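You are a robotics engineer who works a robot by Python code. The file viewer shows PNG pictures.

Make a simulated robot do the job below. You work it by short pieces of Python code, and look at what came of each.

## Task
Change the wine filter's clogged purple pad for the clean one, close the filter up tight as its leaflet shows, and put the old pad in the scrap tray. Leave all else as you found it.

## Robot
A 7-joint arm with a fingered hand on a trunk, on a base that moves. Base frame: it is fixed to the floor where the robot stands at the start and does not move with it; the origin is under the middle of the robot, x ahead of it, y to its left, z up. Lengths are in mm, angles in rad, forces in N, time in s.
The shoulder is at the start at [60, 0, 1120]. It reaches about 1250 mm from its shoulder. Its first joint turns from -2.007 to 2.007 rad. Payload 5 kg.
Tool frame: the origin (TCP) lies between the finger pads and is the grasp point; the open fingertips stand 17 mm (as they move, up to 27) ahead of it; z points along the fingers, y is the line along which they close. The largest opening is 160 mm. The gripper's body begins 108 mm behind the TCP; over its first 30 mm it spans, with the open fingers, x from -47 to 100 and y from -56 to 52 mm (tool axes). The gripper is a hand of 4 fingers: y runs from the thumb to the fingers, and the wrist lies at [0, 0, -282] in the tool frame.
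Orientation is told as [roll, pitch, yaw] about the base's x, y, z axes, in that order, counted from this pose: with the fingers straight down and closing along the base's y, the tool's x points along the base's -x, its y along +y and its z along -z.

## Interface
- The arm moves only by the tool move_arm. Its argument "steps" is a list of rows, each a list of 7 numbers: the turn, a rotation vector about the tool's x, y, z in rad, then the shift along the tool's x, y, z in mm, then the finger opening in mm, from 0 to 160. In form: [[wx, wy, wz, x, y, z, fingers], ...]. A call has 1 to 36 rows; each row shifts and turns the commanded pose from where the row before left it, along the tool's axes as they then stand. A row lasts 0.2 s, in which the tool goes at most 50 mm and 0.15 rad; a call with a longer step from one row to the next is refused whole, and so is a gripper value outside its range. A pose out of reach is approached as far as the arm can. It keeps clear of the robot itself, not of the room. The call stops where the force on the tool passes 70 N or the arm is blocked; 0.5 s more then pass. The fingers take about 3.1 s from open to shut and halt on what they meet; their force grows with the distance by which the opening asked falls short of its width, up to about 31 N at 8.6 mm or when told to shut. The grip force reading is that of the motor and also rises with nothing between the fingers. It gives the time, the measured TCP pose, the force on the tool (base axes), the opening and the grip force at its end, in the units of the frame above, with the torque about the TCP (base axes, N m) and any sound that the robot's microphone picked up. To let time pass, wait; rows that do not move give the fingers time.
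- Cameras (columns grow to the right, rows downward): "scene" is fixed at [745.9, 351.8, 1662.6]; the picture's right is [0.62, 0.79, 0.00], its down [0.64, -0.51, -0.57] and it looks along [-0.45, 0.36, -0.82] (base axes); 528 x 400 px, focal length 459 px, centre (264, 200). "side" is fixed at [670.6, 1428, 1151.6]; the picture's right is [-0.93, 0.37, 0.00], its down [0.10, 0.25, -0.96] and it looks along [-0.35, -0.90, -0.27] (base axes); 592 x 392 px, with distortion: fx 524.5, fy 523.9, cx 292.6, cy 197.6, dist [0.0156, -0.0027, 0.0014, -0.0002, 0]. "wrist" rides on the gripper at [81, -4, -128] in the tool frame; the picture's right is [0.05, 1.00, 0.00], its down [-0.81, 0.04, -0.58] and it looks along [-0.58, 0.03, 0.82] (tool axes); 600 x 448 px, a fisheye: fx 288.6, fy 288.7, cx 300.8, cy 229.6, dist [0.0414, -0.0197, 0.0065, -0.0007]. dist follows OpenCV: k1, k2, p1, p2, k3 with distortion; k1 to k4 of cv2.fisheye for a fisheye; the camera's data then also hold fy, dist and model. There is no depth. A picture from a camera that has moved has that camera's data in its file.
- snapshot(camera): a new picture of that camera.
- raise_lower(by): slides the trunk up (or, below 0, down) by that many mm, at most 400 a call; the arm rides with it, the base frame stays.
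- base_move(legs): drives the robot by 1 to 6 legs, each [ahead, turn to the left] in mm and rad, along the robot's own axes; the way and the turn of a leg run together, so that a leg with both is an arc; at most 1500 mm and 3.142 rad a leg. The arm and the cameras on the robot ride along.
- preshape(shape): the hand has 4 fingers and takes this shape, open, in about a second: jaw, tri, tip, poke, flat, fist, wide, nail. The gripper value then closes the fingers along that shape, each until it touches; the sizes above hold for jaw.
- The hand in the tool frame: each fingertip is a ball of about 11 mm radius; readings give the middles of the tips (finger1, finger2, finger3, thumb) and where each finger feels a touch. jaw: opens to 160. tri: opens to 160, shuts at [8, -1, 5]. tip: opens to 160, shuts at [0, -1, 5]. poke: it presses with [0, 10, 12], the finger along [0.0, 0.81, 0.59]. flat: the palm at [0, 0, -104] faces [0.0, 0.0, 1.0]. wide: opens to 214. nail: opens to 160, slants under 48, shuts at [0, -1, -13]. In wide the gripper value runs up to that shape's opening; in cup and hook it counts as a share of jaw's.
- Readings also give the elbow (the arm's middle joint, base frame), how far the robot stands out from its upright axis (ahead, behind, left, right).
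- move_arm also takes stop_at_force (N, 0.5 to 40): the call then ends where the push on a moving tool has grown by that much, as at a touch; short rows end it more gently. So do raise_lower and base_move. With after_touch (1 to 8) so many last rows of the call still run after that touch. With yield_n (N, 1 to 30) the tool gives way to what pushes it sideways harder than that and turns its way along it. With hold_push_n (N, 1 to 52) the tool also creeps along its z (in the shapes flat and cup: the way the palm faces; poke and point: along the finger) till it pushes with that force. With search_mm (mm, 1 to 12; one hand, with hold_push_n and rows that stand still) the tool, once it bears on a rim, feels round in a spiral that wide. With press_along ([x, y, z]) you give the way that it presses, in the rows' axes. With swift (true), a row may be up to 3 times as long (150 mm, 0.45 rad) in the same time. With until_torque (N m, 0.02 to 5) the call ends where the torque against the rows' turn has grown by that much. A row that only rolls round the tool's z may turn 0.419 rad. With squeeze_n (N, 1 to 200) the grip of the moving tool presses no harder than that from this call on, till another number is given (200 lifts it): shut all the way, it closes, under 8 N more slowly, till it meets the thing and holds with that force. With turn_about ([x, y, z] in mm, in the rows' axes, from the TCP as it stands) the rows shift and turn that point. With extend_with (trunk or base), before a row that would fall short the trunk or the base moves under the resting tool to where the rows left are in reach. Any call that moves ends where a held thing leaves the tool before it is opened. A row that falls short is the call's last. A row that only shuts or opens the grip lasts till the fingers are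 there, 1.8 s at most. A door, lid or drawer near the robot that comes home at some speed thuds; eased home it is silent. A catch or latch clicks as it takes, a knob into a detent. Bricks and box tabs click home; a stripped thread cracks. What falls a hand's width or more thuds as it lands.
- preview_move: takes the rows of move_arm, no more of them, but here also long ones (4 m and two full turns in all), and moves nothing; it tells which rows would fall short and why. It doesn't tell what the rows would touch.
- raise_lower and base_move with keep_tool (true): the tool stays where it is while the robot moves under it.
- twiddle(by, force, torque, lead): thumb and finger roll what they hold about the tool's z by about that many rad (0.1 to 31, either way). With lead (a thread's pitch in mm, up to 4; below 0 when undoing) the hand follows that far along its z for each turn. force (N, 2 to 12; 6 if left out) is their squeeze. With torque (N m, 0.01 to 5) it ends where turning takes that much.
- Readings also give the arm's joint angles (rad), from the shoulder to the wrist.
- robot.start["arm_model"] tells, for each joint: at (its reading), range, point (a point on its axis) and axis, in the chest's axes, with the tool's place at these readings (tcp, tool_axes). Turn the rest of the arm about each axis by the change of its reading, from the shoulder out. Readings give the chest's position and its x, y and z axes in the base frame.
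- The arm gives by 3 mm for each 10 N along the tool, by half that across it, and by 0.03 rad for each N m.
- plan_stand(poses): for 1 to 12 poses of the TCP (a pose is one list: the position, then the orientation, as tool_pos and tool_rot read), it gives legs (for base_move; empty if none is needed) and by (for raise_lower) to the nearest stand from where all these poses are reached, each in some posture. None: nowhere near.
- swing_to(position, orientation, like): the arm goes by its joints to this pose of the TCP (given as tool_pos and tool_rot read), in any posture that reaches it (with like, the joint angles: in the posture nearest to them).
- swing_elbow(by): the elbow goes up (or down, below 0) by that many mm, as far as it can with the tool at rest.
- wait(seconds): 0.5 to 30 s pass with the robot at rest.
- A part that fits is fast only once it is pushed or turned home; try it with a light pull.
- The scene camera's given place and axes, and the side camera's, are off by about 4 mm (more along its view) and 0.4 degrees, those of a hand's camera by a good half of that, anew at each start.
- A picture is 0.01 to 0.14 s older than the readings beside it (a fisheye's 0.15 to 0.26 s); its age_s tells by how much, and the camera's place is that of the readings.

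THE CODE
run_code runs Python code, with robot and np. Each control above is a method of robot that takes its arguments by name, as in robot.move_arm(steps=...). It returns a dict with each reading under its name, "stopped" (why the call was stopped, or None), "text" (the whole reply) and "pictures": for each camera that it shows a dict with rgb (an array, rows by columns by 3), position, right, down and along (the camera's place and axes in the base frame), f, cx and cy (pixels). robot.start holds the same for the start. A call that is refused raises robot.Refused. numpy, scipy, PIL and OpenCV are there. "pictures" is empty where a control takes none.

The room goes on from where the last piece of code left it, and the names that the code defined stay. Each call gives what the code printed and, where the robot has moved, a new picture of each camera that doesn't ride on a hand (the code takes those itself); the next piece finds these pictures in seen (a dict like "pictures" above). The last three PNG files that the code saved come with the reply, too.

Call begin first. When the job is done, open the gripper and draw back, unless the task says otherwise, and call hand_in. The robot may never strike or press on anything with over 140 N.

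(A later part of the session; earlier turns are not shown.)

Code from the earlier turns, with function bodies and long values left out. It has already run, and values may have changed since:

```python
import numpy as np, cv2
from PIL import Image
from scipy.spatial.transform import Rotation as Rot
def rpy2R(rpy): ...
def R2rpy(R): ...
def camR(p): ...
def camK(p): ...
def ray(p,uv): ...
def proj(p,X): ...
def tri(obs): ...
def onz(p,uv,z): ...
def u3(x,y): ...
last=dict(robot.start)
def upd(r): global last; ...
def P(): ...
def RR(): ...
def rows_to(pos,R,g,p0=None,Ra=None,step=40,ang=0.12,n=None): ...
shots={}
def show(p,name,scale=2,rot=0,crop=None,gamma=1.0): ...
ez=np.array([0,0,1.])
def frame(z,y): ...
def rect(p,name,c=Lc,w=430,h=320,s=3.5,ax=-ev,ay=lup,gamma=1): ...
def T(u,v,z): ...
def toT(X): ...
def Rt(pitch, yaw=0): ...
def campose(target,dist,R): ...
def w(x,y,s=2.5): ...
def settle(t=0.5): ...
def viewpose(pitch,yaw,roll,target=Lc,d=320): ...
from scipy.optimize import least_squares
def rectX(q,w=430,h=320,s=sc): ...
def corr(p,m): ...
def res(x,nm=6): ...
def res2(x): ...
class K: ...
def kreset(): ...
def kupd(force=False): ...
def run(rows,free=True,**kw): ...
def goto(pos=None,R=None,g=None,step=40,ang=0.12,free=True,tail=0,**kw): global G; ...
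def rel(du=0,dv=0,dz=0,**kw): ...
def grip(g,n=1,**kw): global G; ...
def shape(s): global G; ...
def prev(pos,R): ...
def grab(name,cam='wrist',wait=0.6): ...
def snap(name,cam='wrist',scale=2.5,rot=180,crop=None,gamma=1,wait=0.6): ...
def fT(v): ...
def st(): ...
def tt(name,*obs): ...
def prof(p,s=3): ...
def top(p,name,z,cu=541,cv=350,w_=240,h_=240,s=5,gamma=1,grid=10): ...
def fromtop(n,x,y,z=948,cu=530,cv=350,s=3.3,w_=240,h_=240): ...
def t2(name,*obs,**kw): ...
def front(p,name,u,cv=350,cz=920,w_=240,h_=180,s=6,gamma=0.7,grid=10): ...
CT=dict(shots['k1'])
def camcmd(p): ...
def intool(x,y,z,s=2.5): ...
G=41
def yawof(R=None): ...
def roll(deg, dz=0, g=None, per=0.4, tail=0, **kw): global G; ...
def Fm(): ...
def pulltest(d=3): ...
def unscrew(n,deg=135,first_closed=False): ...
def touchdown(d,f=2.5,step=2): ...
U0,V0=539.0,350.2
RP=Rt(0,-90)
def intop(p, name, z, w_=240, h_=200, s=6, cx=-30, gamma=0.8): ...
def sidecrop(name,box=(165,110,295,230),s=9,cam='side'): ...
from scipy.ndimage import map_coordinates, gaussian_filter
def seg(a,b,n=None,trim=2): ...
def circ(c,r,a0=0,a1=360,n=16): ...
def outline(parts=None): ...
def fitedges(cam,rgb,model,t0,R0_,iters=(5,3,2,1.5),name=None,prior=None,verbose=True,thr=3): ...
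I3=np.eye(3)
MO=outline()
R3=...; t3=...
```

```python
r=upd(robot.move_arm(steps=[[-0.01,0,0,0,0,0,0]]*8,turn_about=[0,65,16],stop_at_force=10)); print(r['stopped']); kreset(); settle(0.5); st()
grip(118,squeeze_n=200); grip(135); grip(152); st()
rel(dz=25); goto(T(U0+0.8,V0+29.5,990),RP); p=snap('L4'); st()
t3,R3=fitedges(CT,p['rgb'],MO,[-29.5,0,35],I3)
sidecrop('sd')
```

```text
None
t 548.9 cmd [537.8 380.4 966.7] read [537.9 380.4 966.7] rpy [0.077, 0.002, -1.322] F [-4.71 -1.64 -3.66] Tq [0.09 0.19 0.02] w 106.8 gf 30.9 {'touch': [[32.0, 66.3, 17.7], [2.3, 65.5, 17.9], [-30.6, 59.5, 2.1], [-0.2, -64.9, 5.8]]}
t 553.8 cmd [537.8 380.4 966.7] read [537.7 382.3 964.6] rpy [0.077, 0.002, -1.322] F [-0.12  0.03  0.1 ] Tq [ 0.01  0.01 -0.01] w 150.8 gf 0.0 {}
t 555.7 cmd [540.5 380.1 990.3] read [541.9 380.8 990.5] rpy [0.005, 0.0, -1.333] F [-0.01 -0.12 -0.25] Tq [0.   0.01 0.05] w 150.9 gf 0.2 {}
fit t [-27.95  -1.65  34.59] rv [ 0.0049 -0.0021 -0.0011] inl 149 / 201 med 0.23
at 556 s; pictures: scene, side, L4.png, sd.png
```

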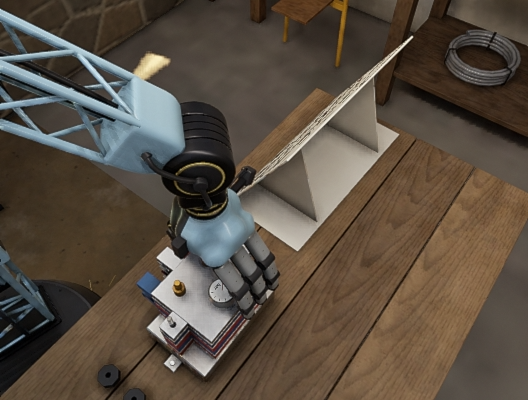

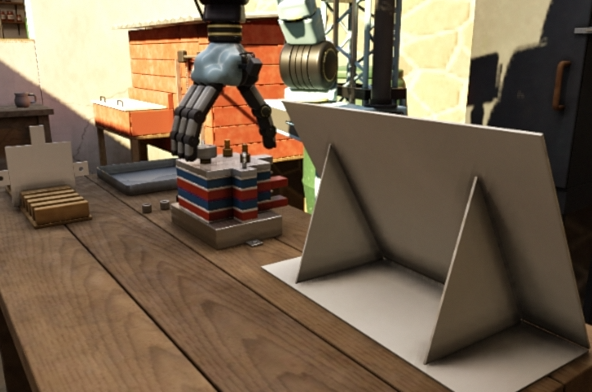

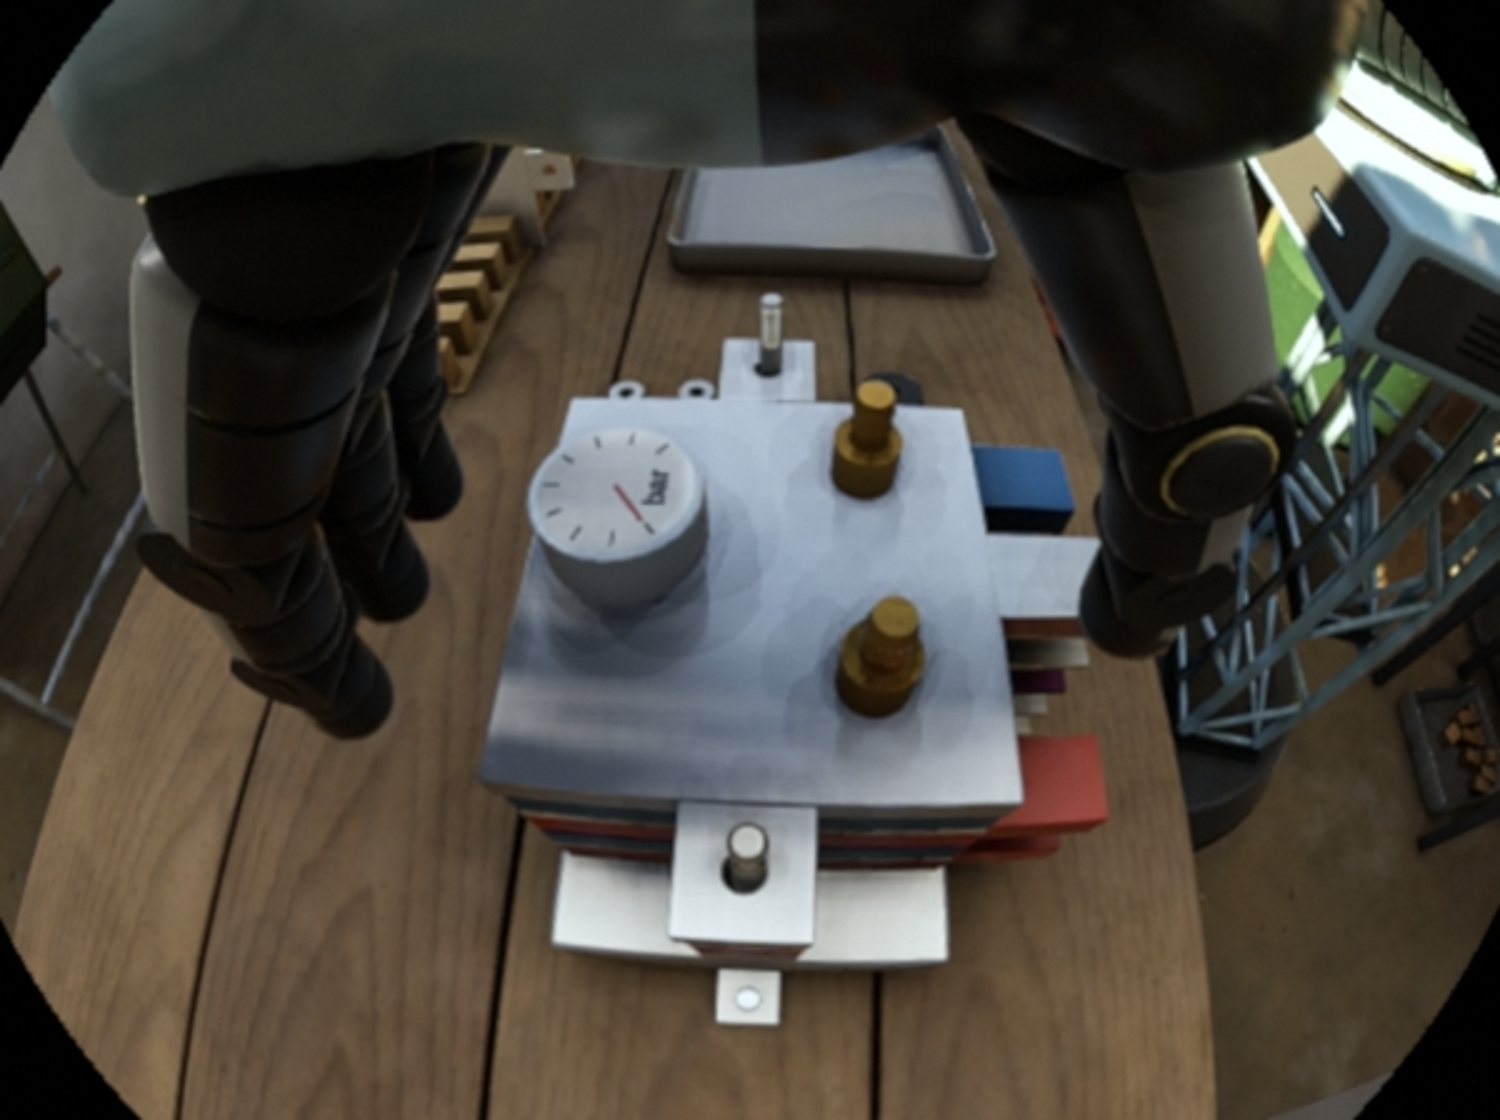

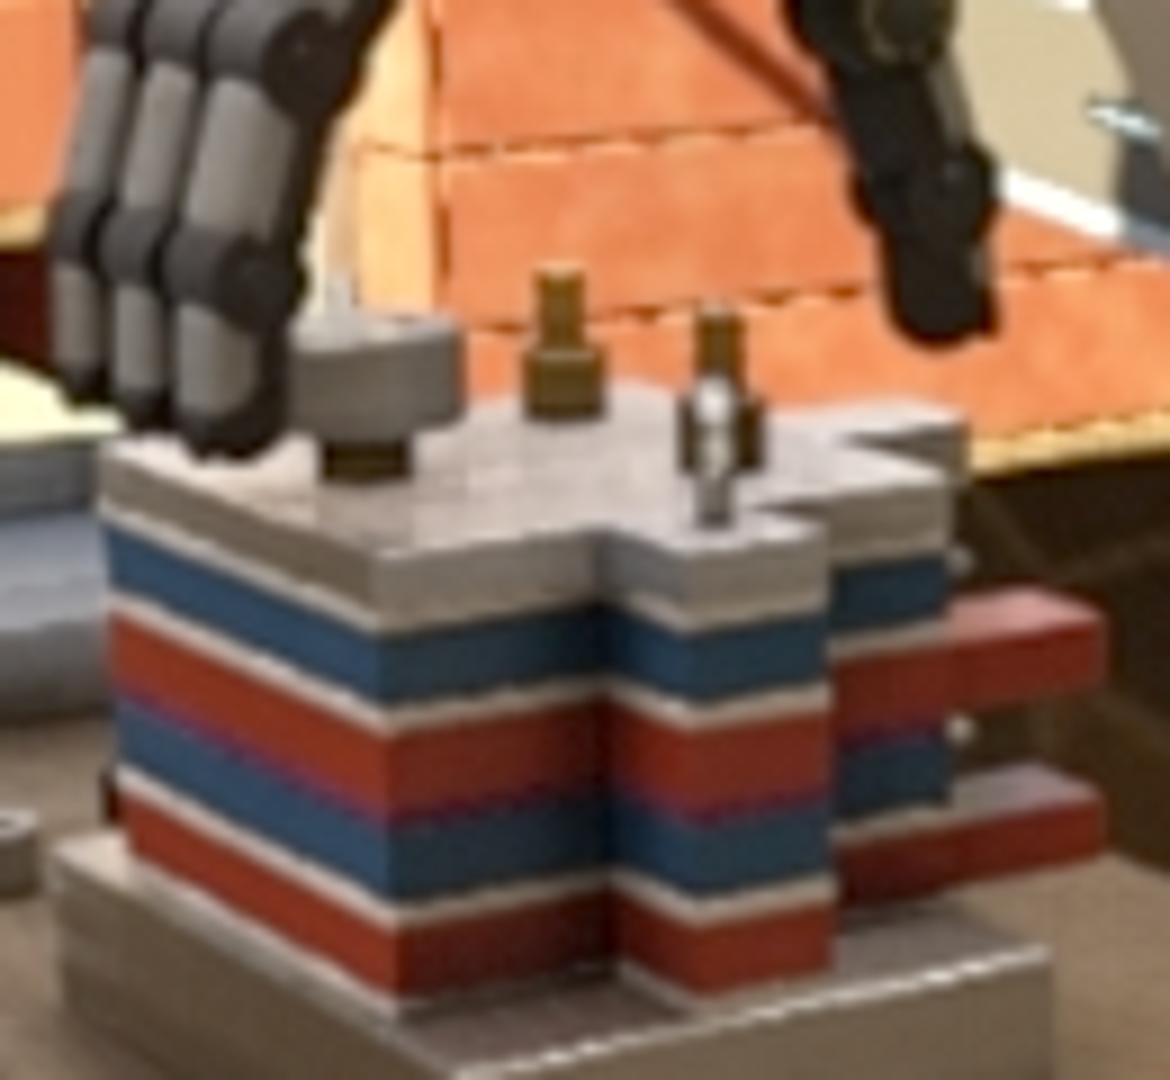

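```python
kreset(); goto(T(U0+0.8,V0+30,975),RP); goto(T(U0+0.8,V0+30,954),RP,stop_at_force=3)
t3,R3=fitedges(CT,grab('t')['rgb'],MO,[-29.5,0,0],I3)
def fst():
    ft=np.array(last['fingertips']); print('cmd',G,'w',last['gripper_width'],'gf',last['grasp_force'],'F',fT(Fm()),'tips',ft[:,1:].tolist(),'touch',[None if t is None else t[1:] for t in last.get('touch',[])])
outs=[]
for g in(134,130,127,124,121):
    grip(g); p=grab('t'); fst(); outs.append(intop(p,None,t3[2],w_=100,h_=180,s=3.2,cx=0))
Image.fromarray(np.hstack(outs)).save('sq.png')
t3,R3=fitedges(CT,p['rgb'],MO,t3,R3)
grip(140)
```

```text
fit t [-26.47   0.62  -1.91] rv [-0.0017  0.0036  0.0067] inl 142 / 201 med 0.2
cmd 134 w 129.6 gf 0.7 F [ 1.28  0.68 -0.1 ] tips [[74.9, 6.7], [75.8, 7.3], [75.2, 7.4], [-77.9, 4.4]] touch [[65.5, 5.8], None, [65.6, 6.8], [-77.8, 1.1]]
cmd 130 w 130.5 gf 0.1 F [ 0.66  0.6  -0.24] tips [[74.9, 7.0], [75.9, 6.9], [76.0, 6.4], [-77.2, 3.6]] touch [None, [65.6, 7.2], None, [-72.4, 2.1]]
cmd 127 w 125.4 gf 1.0 F [-0.33  0.33  0.22] tips [[74.0, 5.8], [74.1, 6.2], [74.4, 6.3], [-73.5, 3.9]] touch [[65.7, 6.9], [66.3, 6.8], [66.2, 7.2], [-65.3, 3.8]]
cmd 124 w 124.3 gf 2.4 F [ 0.64  0.05 -0.26] tips [[73.8, 5.5], [72.8, 5.3], [73.7, 5.8], [-73.5, 3.9]] touch [[65.7, 7.1], [65.6, 6.9], [65.6, 7.5], [-66.4, 3.9]]
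cmd 121 w 123.6 gf 9.8 F [-0.1   0.05  0.28] tips [[72.8, 7.5], [72.8, 5.3], [73.4, 7.6], [-72.0, 3.7]] touch [[66.3, 7.3], [65.8, 7.1], [65.7, 6.7], [-66.1, 5.0]]
fit t [-26.86   0.21  -1.66] rv [0.0002 0.0024 0.0024] inl 134 / 201 med 0.2
at 567 s; pictures: scene, side, sq.png
```

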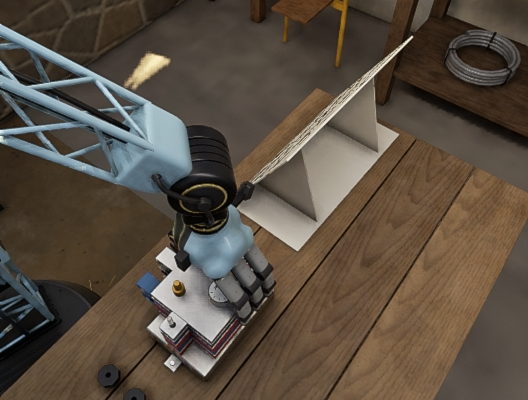

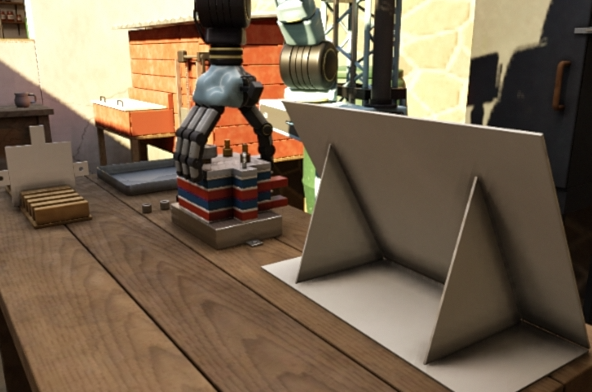

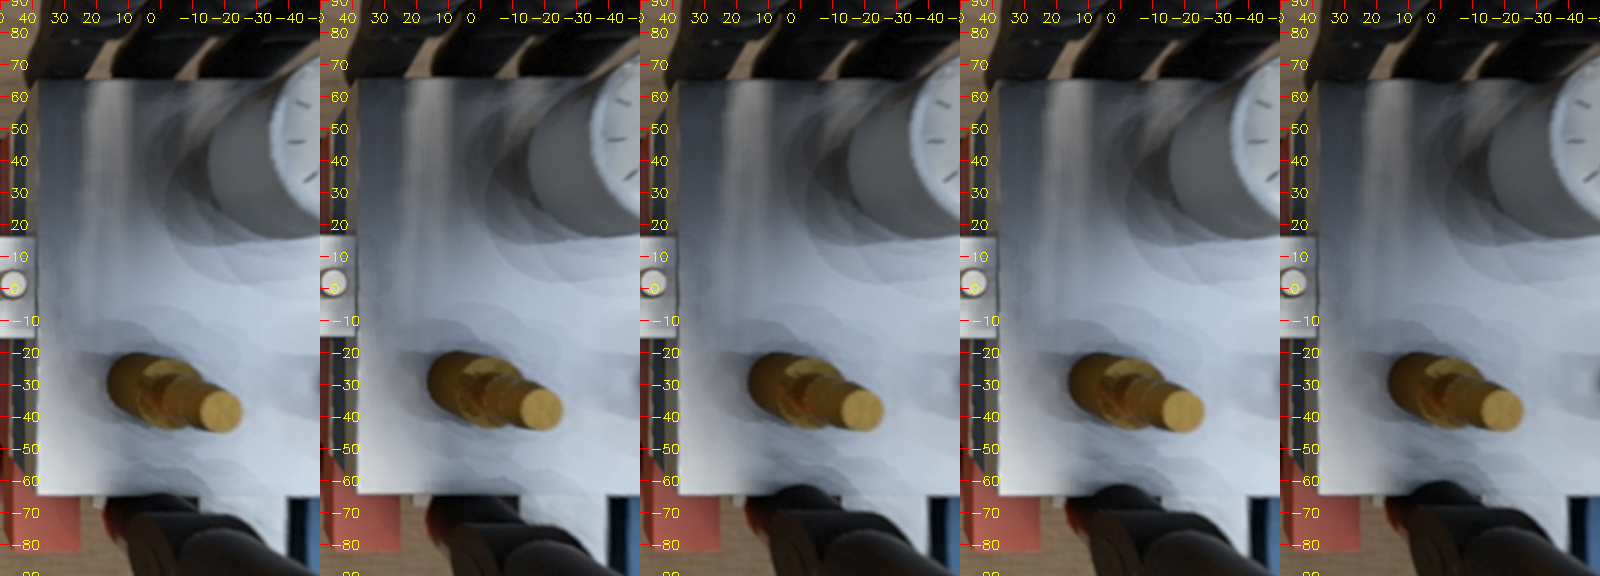

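```python
grip(152); rel(dz=60); shape('wide'); grip(196)
goto(T(U0-19.5,V0,1000),RP); p=grab('t'); tw,Rw=fitedges(CT,p['rgb'],MO,[0,19.5,45],I3)
def servo_obj(tw,Rw,tdes):
    # move so that the object (tw,Rw in tool) would sit at tdes with no yaw; keep the tool vertical
    yaw=Rot.from_matrix(Rw).as_rotvec()[2]
    Rn=K.R@Rot.from_rotvec([0,0,yaw]).as_matrix()
    return K.p+K.R@tw-Rn@np.array(tdes,float),Rn
pn,Rn=servo_obj(tw,Rw,[0,19.5,-5.5]); print(toT(pn),yawof(Rn))
goto(pn+ez*25,Rn); goto(pn,Rn,stop_at_force=3)
p=snap('W1'); tw,Rw=fitedges(CT,p['rgb'],MO,[0,19.5,-5.5],I3); st()
for g in(172,163,157):
    grip(g); settle(0.5); fst()
p=snap('W2'); tw,Rw=fitedges(CT,p['rgb'],MO,tw,Rw)
```

```text
fit t [ 1.91 20.01 43.48] rv [ 0.0026  0.0034 -0.0061] inl 155 / 201 med 0.21
[520.  352.1 951.1] -89.67847009378215
fit t [-0.8  18.76 -4.7 ] rv [ 0.0035 -0.0018  0.0046] inl 132 / 201 med 0.26
t 574.9 cmd [520.  352.  951.1] read [519.9 351.8 950.7] rpy [0.001, 0.001, -1.32] F [-0.18 -0.09 -0.25] Tq [0.   0.   0.01] w 196.5 gf 0.0 {}
cmd 172 w 175.5 gf 11.7 F [-0.74 -0.15  2.07] tips [[96.0, 3.1], [95.8, 1.9], [95.6, 3.1], [-98.3, 0.7]] touch [[84.7, -5.2], [76.4, -35.4], [85.2, -5.3], [-86.9, -4.4]]
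cmd 163 w 161.7 gf 4.0 F [0.91 0.68 5.05] tips [[94.9, 5.1], [94.9, 3.7], [93.3, 5.8], [-99.2, 1.0]] touch []
cmd 157 w 162.1 gf 18.3 F [1.79 0.5  5.71] tips [[92.1, 6.1], [92.6, 5.5], [91.2, 6.1], [-96.9, 1.9]] touch []
fit t [-2.19 17.26 -2.89] rv [-0.012   0.0083  0.0122] inl 129 / 201 med 0.21
at 581 s; pictures: scene, side, W1.png, W2.png
```

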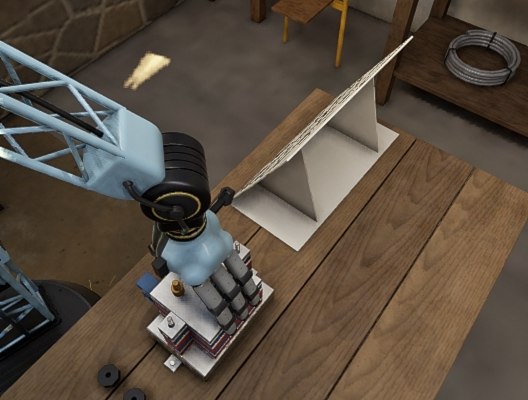

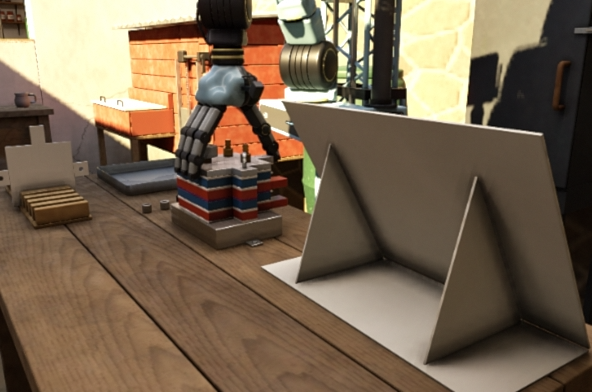

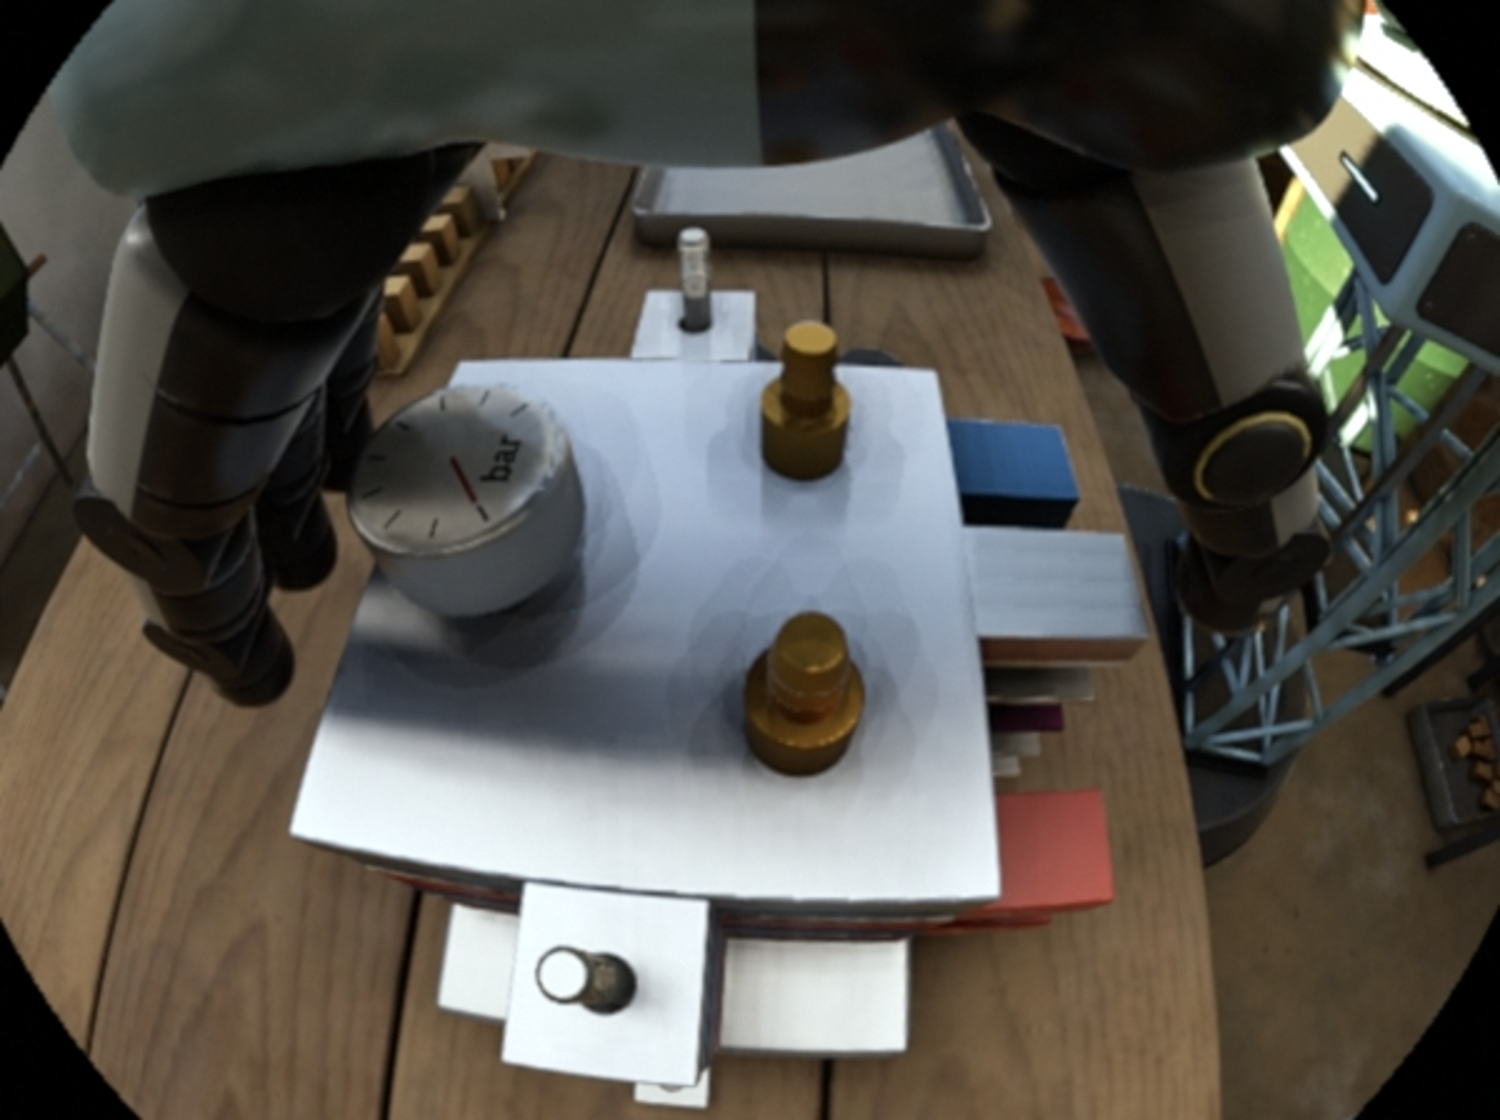

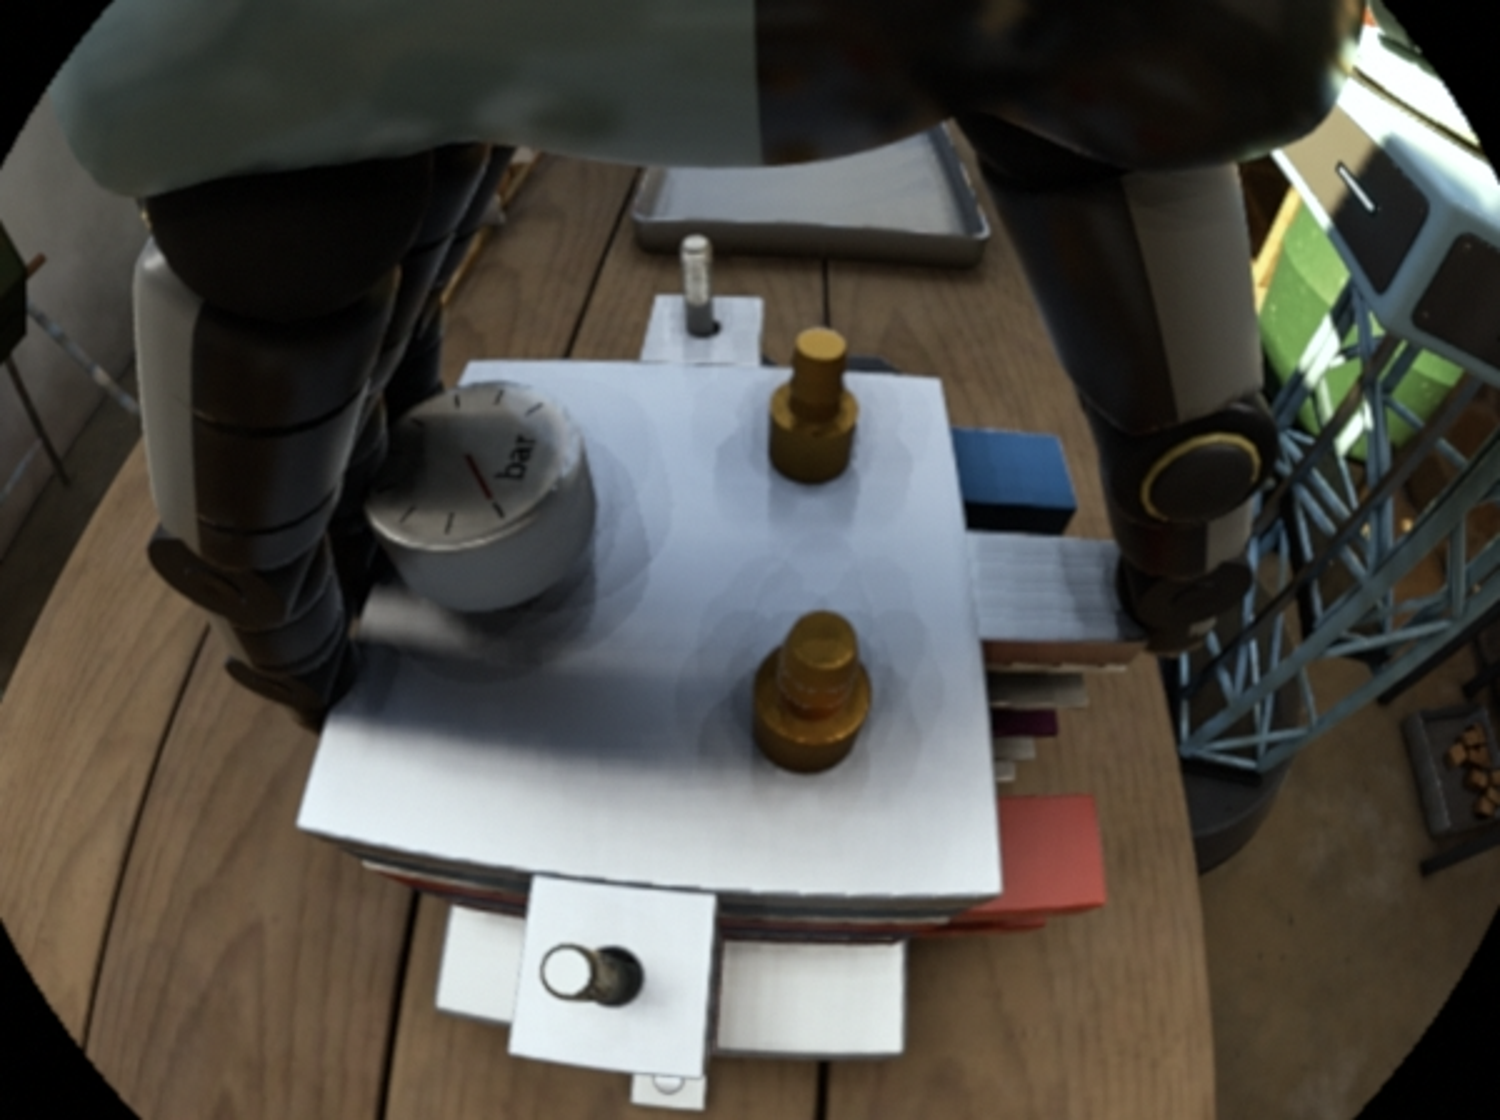

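```python
print(last['text'])
grip(150); settle(0.5); fst()
p=grab('t'); tw,Rw=fitedges(CT,p['rgb'],MO,tw,Rw)
for i in range(3):
    rel(dz=4,step=1,free=False,stop_at_force=20); p=grab('t'); st(); fst(); tw,Rw=fitedges(CT,p['rgb'],MO,tw,Rw)
    if tw[2]>2: break
sidecrop('sd')
```

```text
time_s: 580.4
tool_pos: [421.4, 466.0, 952.8]
tool_rot: [-0.007, -0.01, -1.319]
contact_force: [3.2, 1.8, -1.0]
mean force: [1.38, 1.66, 4.81]
wrist_torque: [-0.46, 0.07, 0.04]
gripper_width: 160.8
grasp_force: 16.3
shape: wide
fingertips: [[29.9, 92.1, 6.1], [-0.1, 91.1, 5.2], [-30.4, 91.2, 6.1], [0.1, -96.9, 1.9]]
joint angles: [-0.686, 0.464, 0.283, 1.972, -0.188, 0.742, 0.829]
elbow: [254.6, 173.9, 1550.9]
trunk travel left (down, up): [-477.0, 513.0]
robot x, y, heading: [1.0, 0.8, 0.003]
stands out: [530.0, 310.0, 573.0, 350.0]
chest position: [-0.0, -0.1, 1121.1]
chest axes: [[1.0, 0.0, 0.0], [0.0, 1.0, -0.0002], [0.0, 0.0002, 1.0]]
cmd 150 w 157.5 gf 29.8 F [ 2.47 -0.04  5.22] tips [[90.0, 5.6], [88.1, 5.9], [89.5, 5.5], [-96.9, 1.9]] touch [[82.3, -5.1], [83.2, -4.2], [82.8, -4.7], [-88.4, -1.0]]
fit t [-1.88 16.74 -3.29] rv [-0.0242  0.0019  0.0071] inl 135 / 201 med 0.27
STOP stopped in row 4: the force on the tool changed by as much as was asked; the commanded pose now lies on the row's line, as far along as the tool got
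t 585.0 cmd [521.4 352.1 954.3] read [522.7 351.3 960.7] rpy [-0.041, 0.004, -1.327] F [12.24 -0.09 20.93] Tq [-0.07  1.52  0.02] w 153.6 gf 16.5 {'touch': [[30.2, 81.3, 2.7], [-0.7, 81.0, 3.5], [-29.5, 79.8, 2.2], [-0.8, -84.2, 13.7]]}
cmd 150 w 153.6 gf 16.5 F [12.24 -0.09 20.93] tips [[86.9, 6.9], [86.1, 6.7], [86.6, 7.2], [-84.3, 5.6]] touch [[81.3, 2.7], [81.0, 3.5], [79.8, 2.2], [-84.2, 13.7]]
fit t [-2.76 13.83  1.69] rv [-0.1257 -0.007   0.005 ] inl 133 / 201 med 0.27
t 586.8 cmd [521.4 352.1 958.3] read [524.3 351.3 962.1] rpy [-0.034, 0.005, -1.327] F [ 9.77  0.32 10.4 ] Tq [-0.04  1.31  0.02] w 152.8 gf 10.5 {'touch': [[30.5, 80.6, 3.1], [-0.6, 81.3, 4.5], [-29.9, 81.2, 2.7], [0.0, -83.6, 14.6]]}
cmd 150 w 152.8 gf 10.5 F [ 9.77  0.32 10.4 ] tips [[87.3, 5.8], [85.4, 6.7], [87.0, 6.6], [-84.3, 5.6]] touch [[80.6, 3.1], [81.3, 4.5], [81.2, 2.7], [-83.6, 14.6]]
fit t [-2.74 14.27  1.61] rv [-0.1249 -0.0071  0.0048] inl 138 / 201 med 0.23
t 588.7 cmd [521.4 352.1 962.3] read [524.4 352.6 965.2] rpy [-0.028, 0.004, -1.326] F [10.92  0.37  6.73] Tq [-0.01  1.12  0.06] w 154.3 gf 19.6 {'touch': [[29.5, 78.7, 6.9], [-0.9, 80.4, 5.5], [-30.4, 80.1, 5.4], [0.0, -82.0, 15.6]]}
cmd 150 w 154.3 gf 19.6 F [10.92  0.37  6.73] tips [[84.9, 6.7], [85.8, 7.0], [85.3, 7.4], [-81.1, 8.7]] touch [[78.7, 6.9], [80.4, 5.5], [80.1, 5.4], [-82.0, 15.6]]
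fit t [-2.5  13.55  4.91] rv [-0.1224 -0.0065  0.005 ] inl 145 / 201 med 0.24
at 589 s; pictures: scene, side, sd.png
```

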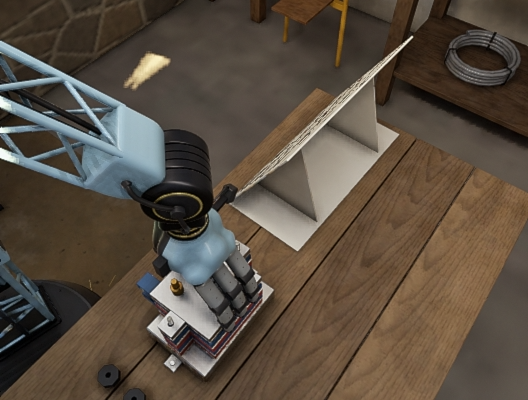

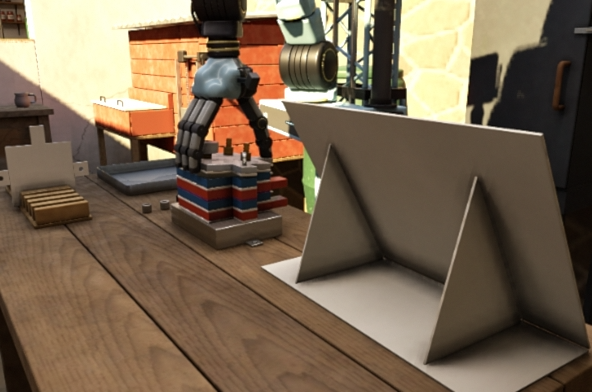

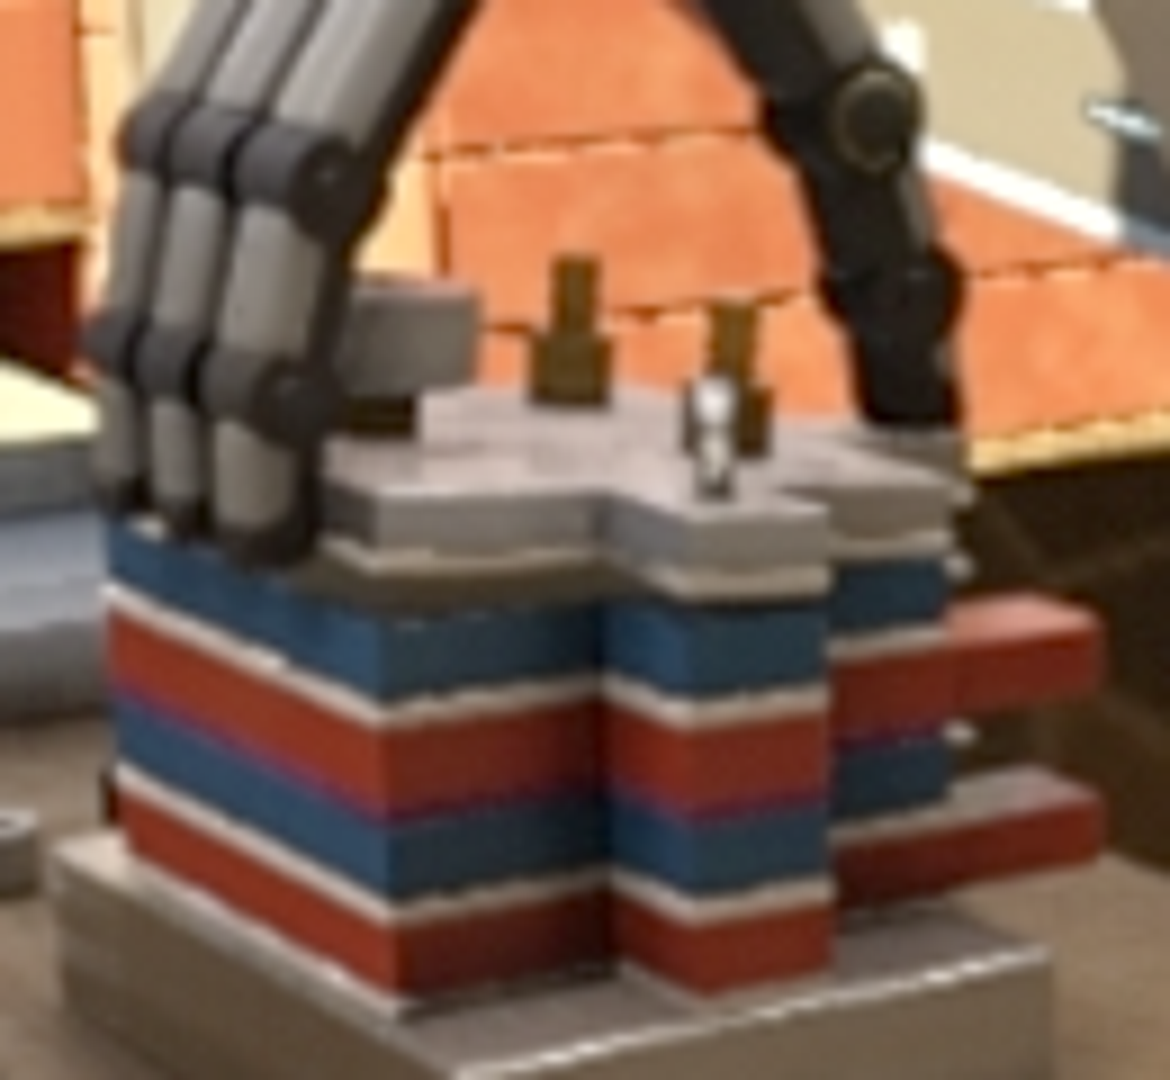

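```python
rel(dz=-3,step=1,free=False)
for g in(154,158,162,166,170,175,182,196):
    grip(g); fst()
kreset(); rel(dz=45); goto(T(U0-19.5,V0,1000),RP); p=snap('W3'); tw,Rw=fitedges(CT,p['rgb'],MO,[0,19.5,45],I3); st()
sidecrop('sd')
```

```text
cmd 154 w 153.4 gf 0.0 F [ 9.67  1.14 11.73] tips [[89.0, 5.0], [88.9, 6.1], [89.2, 5.9], [-89.4, 3.5]] touch [[82.9, 3.1], [83.5, 3.4], [81.9, 2.4], [-88.0, 13.8]]
cmd 158 w 161.8 gf 11.6 F [3.23 0.33 4.9 ] tips [[91.0, 5.4], [91.9, 6.0], [90.4, 5.3], [-97.4, 2.0]] touch [[83.4, 4.6], [73.1, -27.7], [83.0, 4.7], [-89.3, 7.4]]
cmd 162 w 161.2 gf 0.1 F [1.43 0.29 3.8 ] tips [[92.8, 6.2], [93.2, 5.7], [92.0, 6.7], [-98.7, 0.4]] touch [[83.5, 3.2], [73.7, -28.5], [84.2, 3.1], [-87.9, 5.1]]
cmd 166 w 166.2 gf 0.1 F [1.23 0.38 0.48] tips [[93.7, 5.6], [95.1, 5.5], [94.1, 5.3], [-98.9, 0.4]] touch [None, [74.1, -28.2], None, [-88.3, 4.5]]
cmd 170 w 172.6 gf 8.6 F [ 0.42 -0.09 -0.01] tips [[95.1, 3.8], [95.5, 4.5], [95.4, 3.5], [-100.8, -1.1]] touch []
cmd 175 w 173.2 gf 0.1 F [-0.14 -0.31  0.  ] tips [[98.1, 2.4], [99.2, 0.6], [98.5, 0.7], [-100.6, 0.5]] touch []
cmd 182 w 179.7 gf 0.0 F [ 0.38 -0.25  0.14] tips [[100.5, -0.2], [100.6, 0.1], [101.1, 0.0], [-102.6, -1.5]] touch []
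cmd 196 w 194.1 gf 0.1 F [-0.04  0.07 -0.07] tips [[107.6, -5.2], [109.5, -5.8], [108.2, -6.9], [-110.1, -7.1]] touch []
fit t [-0.53 18.39 44.08] rv [ 0.0049 -0.0026  0.0064] inl 156 / 201 med 0.2
t 597.7 cmd [ 519.3  350.1 1000.3] read [519.  350.2 998.8] rpy [0.001, 0.0, -1.324] F [-0.23  0.06  0.  ] Tq [0.03 0.   0.  ] w 194.3 gf 0.2 {}
at 598 s; pictures: scene, side, W3.png, sd.png
```

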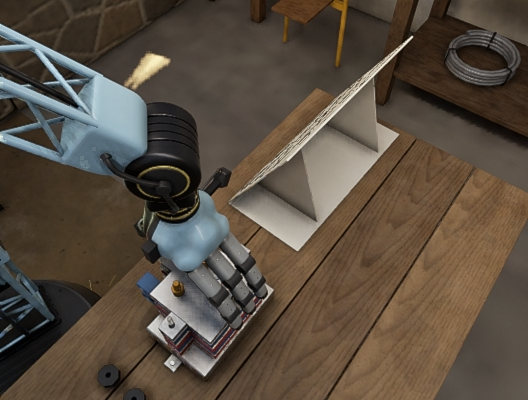

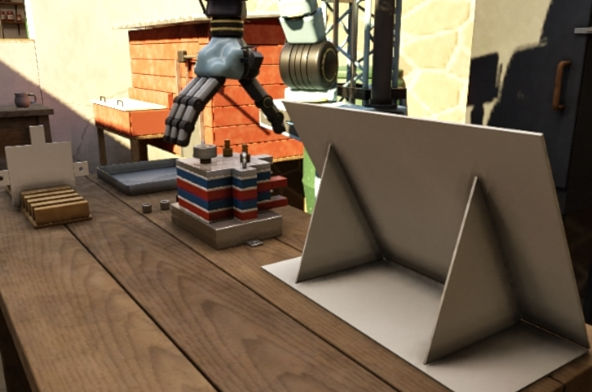

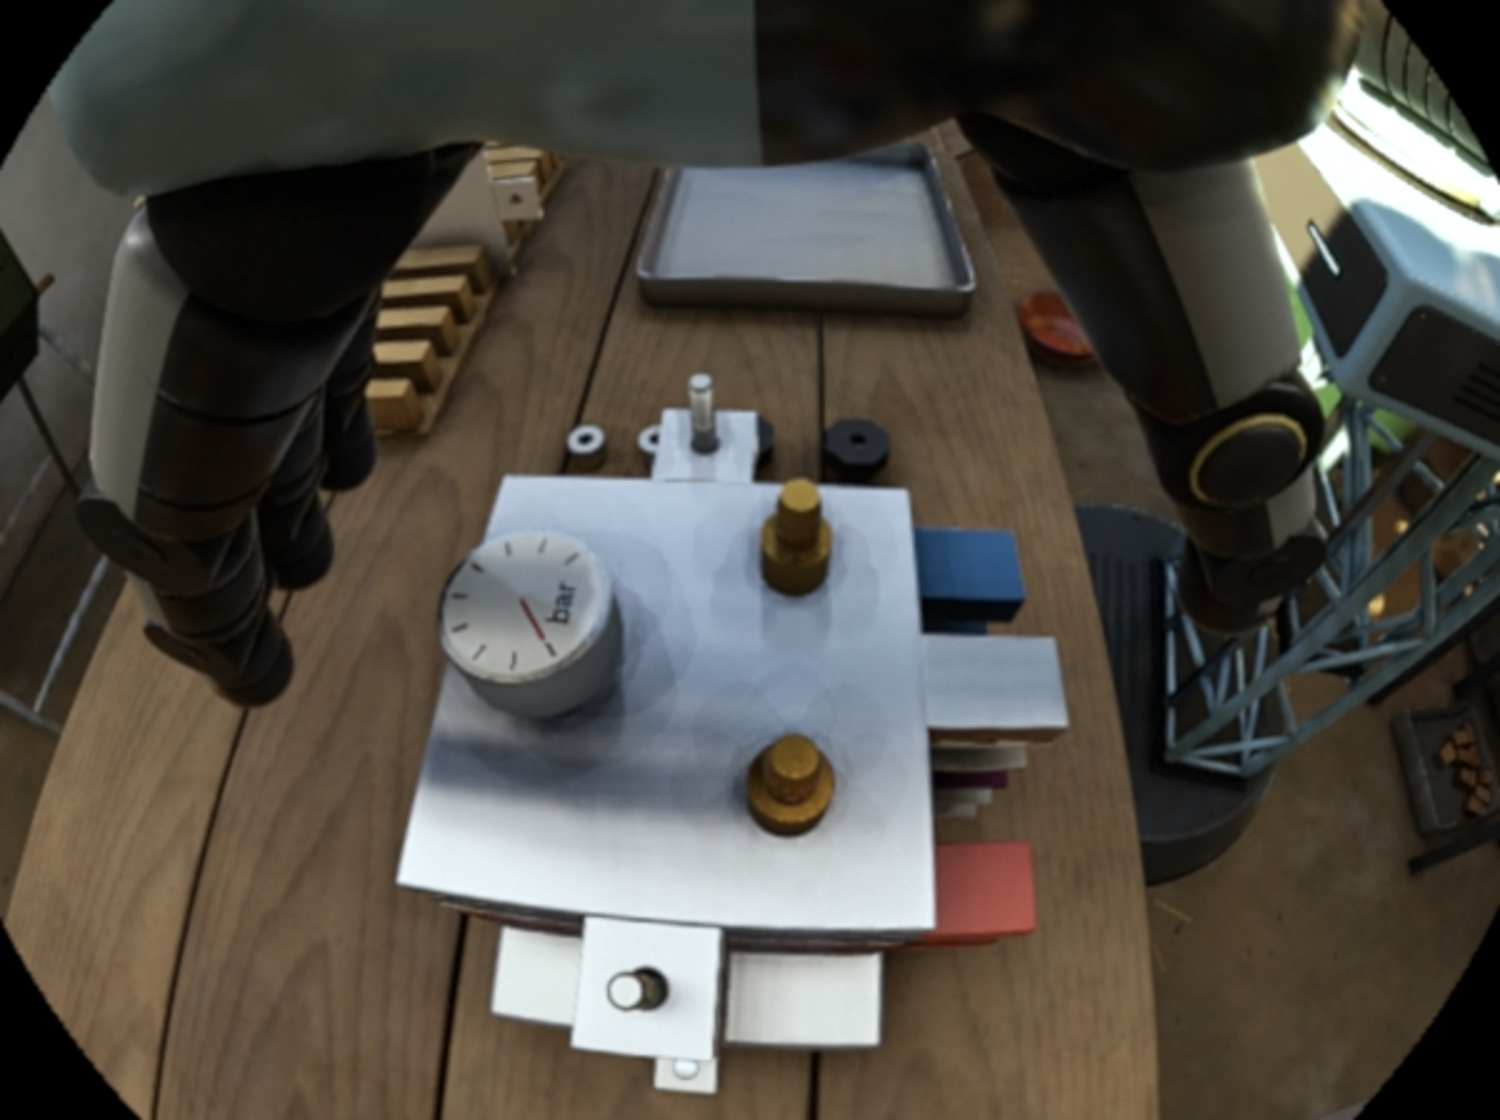

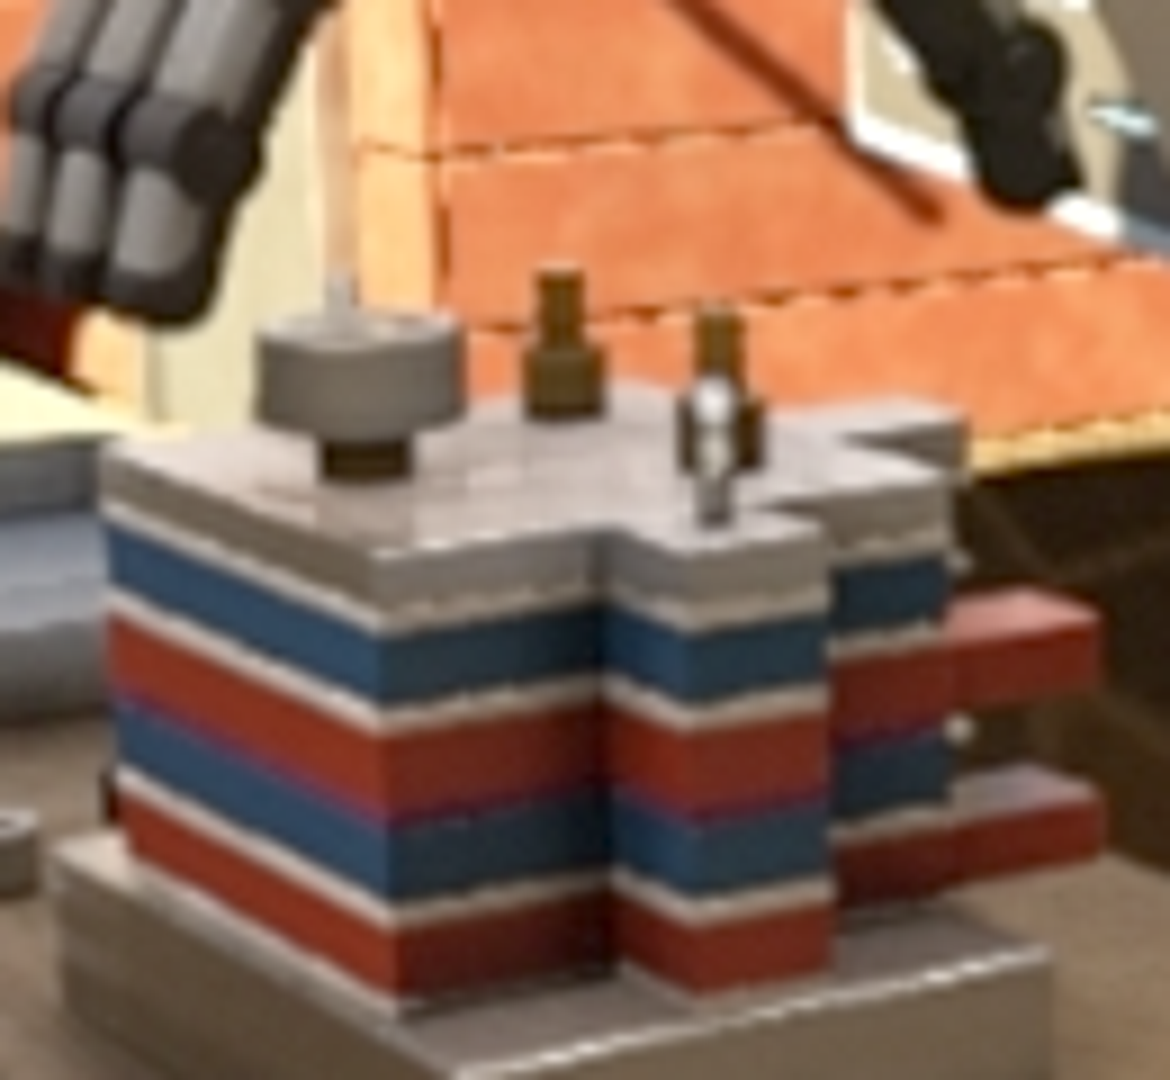

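```python
rel(dz=25); shape('jaw'); grip(152)
goto(T(U0,V0+28,990),RP); p=grab('t'); tw,Rw=fitedges(CT,p['rgb'],MO,[-28,0,35],I3)
pn,Rn=servo_obj(tw,Rw,[-28,0,-3.5]); print(toT(pn),yawof(Rn))
goto(pn+ez*15,Rn); goto(pn,Rn,stop_at_force=3)
p=grab('t'); tw,Rw=fitedges(CT,p['rgb'],MO,[-28,0,-3.5],I3); st()
pn,Rn=servo_obj(tw,Rw,[-28,0,-3.5]); goto(pn,Rn)
for g in(128,121,116):
    grip(g); settle(0.5); fst()
p=grab('t'); tw,Rw=fitedges(CT,p['rgb'],MO,tw,Rw)
for i in range(4):
    rel(dz=3,step=1,free=False,stop_at_force=20); p=grab('t'); st(); fst(); tw,Rw=fitedges(CT,p['rgb'],MO,tw,Rw)
    if tw[2]>2: break
sidecrop('sd')
```

```text
fit t [-28.86  -3.33  34.28] rv [-0.0005 -0.0012  0.0053] inl 154 / 201 med 0.19
[536.5 377.8 952.2] -90.26933997236085
fit t [-27.7    2.04  -2.8 ] rv [ 0.0002 -0.0015 -0.0027] inl 136 / 201 med 0.21
t 604.4 cmd [536.6 377.6 952.1] read [537.  377.2 952.1] rpy [-0.001, -0.003, -1.332] F [ 0.12 -0.3   0.14] Tq [ 0.    0.02 -0.02] w 151.0 gf 0.0 {}
cmd 128 w 122.9 gf 0.4 F [2.13 0.1  1.75] tips [[71.3, 4.6], [73.8, 6.7], [71.9, 5.5], [-76.2, 5.0]] touch [[64.6, 6.0], [64.6, 6.0], [64.9, 6.4], [-67.0, 2.8]]
cmd 121 w 123.0 gf 6.5 F [2.41 0.46 0.98] tips [[71.1, 6.2], [71.8, 6.2], [71.9, 5.5], [-76.0, 3.9]] touch [[65.2, 7.3], [65.2, 7.2], [64.8, 7.1], [-66.7, 3.1]]
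cmd 116 w 118.7 gf 15.4 F [ 1.31 -0.13  5.75] tips [[70.0, 5.5], [70.7, 5.8], [70.9, 5.7], [-74.0, 3.5]] touch [[64.6, 6.0], [64.8, 5.7], [65.2, 6.3], None]
fit t [-28.72  -0.9    0.03] rv [ 0.0184 -0.0058  0.0028] inl 134 / 201 med 0.2
t 613.6 cmd [538.6 377.9 954.4] read [537.9 377.9 956.7] rpy [0.008, -0.001, -1.327] F [ 1.35 -0.17  5.43] Tq [ 0.08 -1.04  0.18] w 119.3 gf 12.3 {}
cmd 116 w 119.3 gf 12.3 F [ 1.35 -0.17  5.43] tips [[70.4, 6.3], [70.7, 5.8], [70.9, 5.7], [-72.8, 3.8]] touch []
fit t [-27.54  -0.49   1.66] rv [ 0.0154 -0.0043  0.0024] inl 126 / 201 med 0.2
t 615.7 cmd [538.6 377.9 957.4] read [537.6 379.2 958. ] rpy [0.007, -0.001, -1.33] F [ 1.68 -0.32  2.19] Tq [-0.02  0.    0.1 ] w 118.7 gf 9.8 {'touch': [[29.7, 64.8, 6.2], [1.1, 65.0, 6.6], [-30.0, 64.9, 5.5], [-0.3, -66.5, 2.1]]}
cmd 116 w 118.7 gf 9.8 F [ 1.68 -0.32  2.19] tips [[70.4, 6.3], [70.7, 5.8], [70.4, 5.5], [-73.3, 3.0]] touch [[64.8, 6.2], [65.0, 6.6], [64.9, 5.5], [-66.5, 2.1]]
fit t [-28.02  -0.38   3.57] rv [ 0.0094 -0.0035  0.0009] inl 127 / 201 med 0.2
at 616 s; pictures: scene, side, sd.png
```

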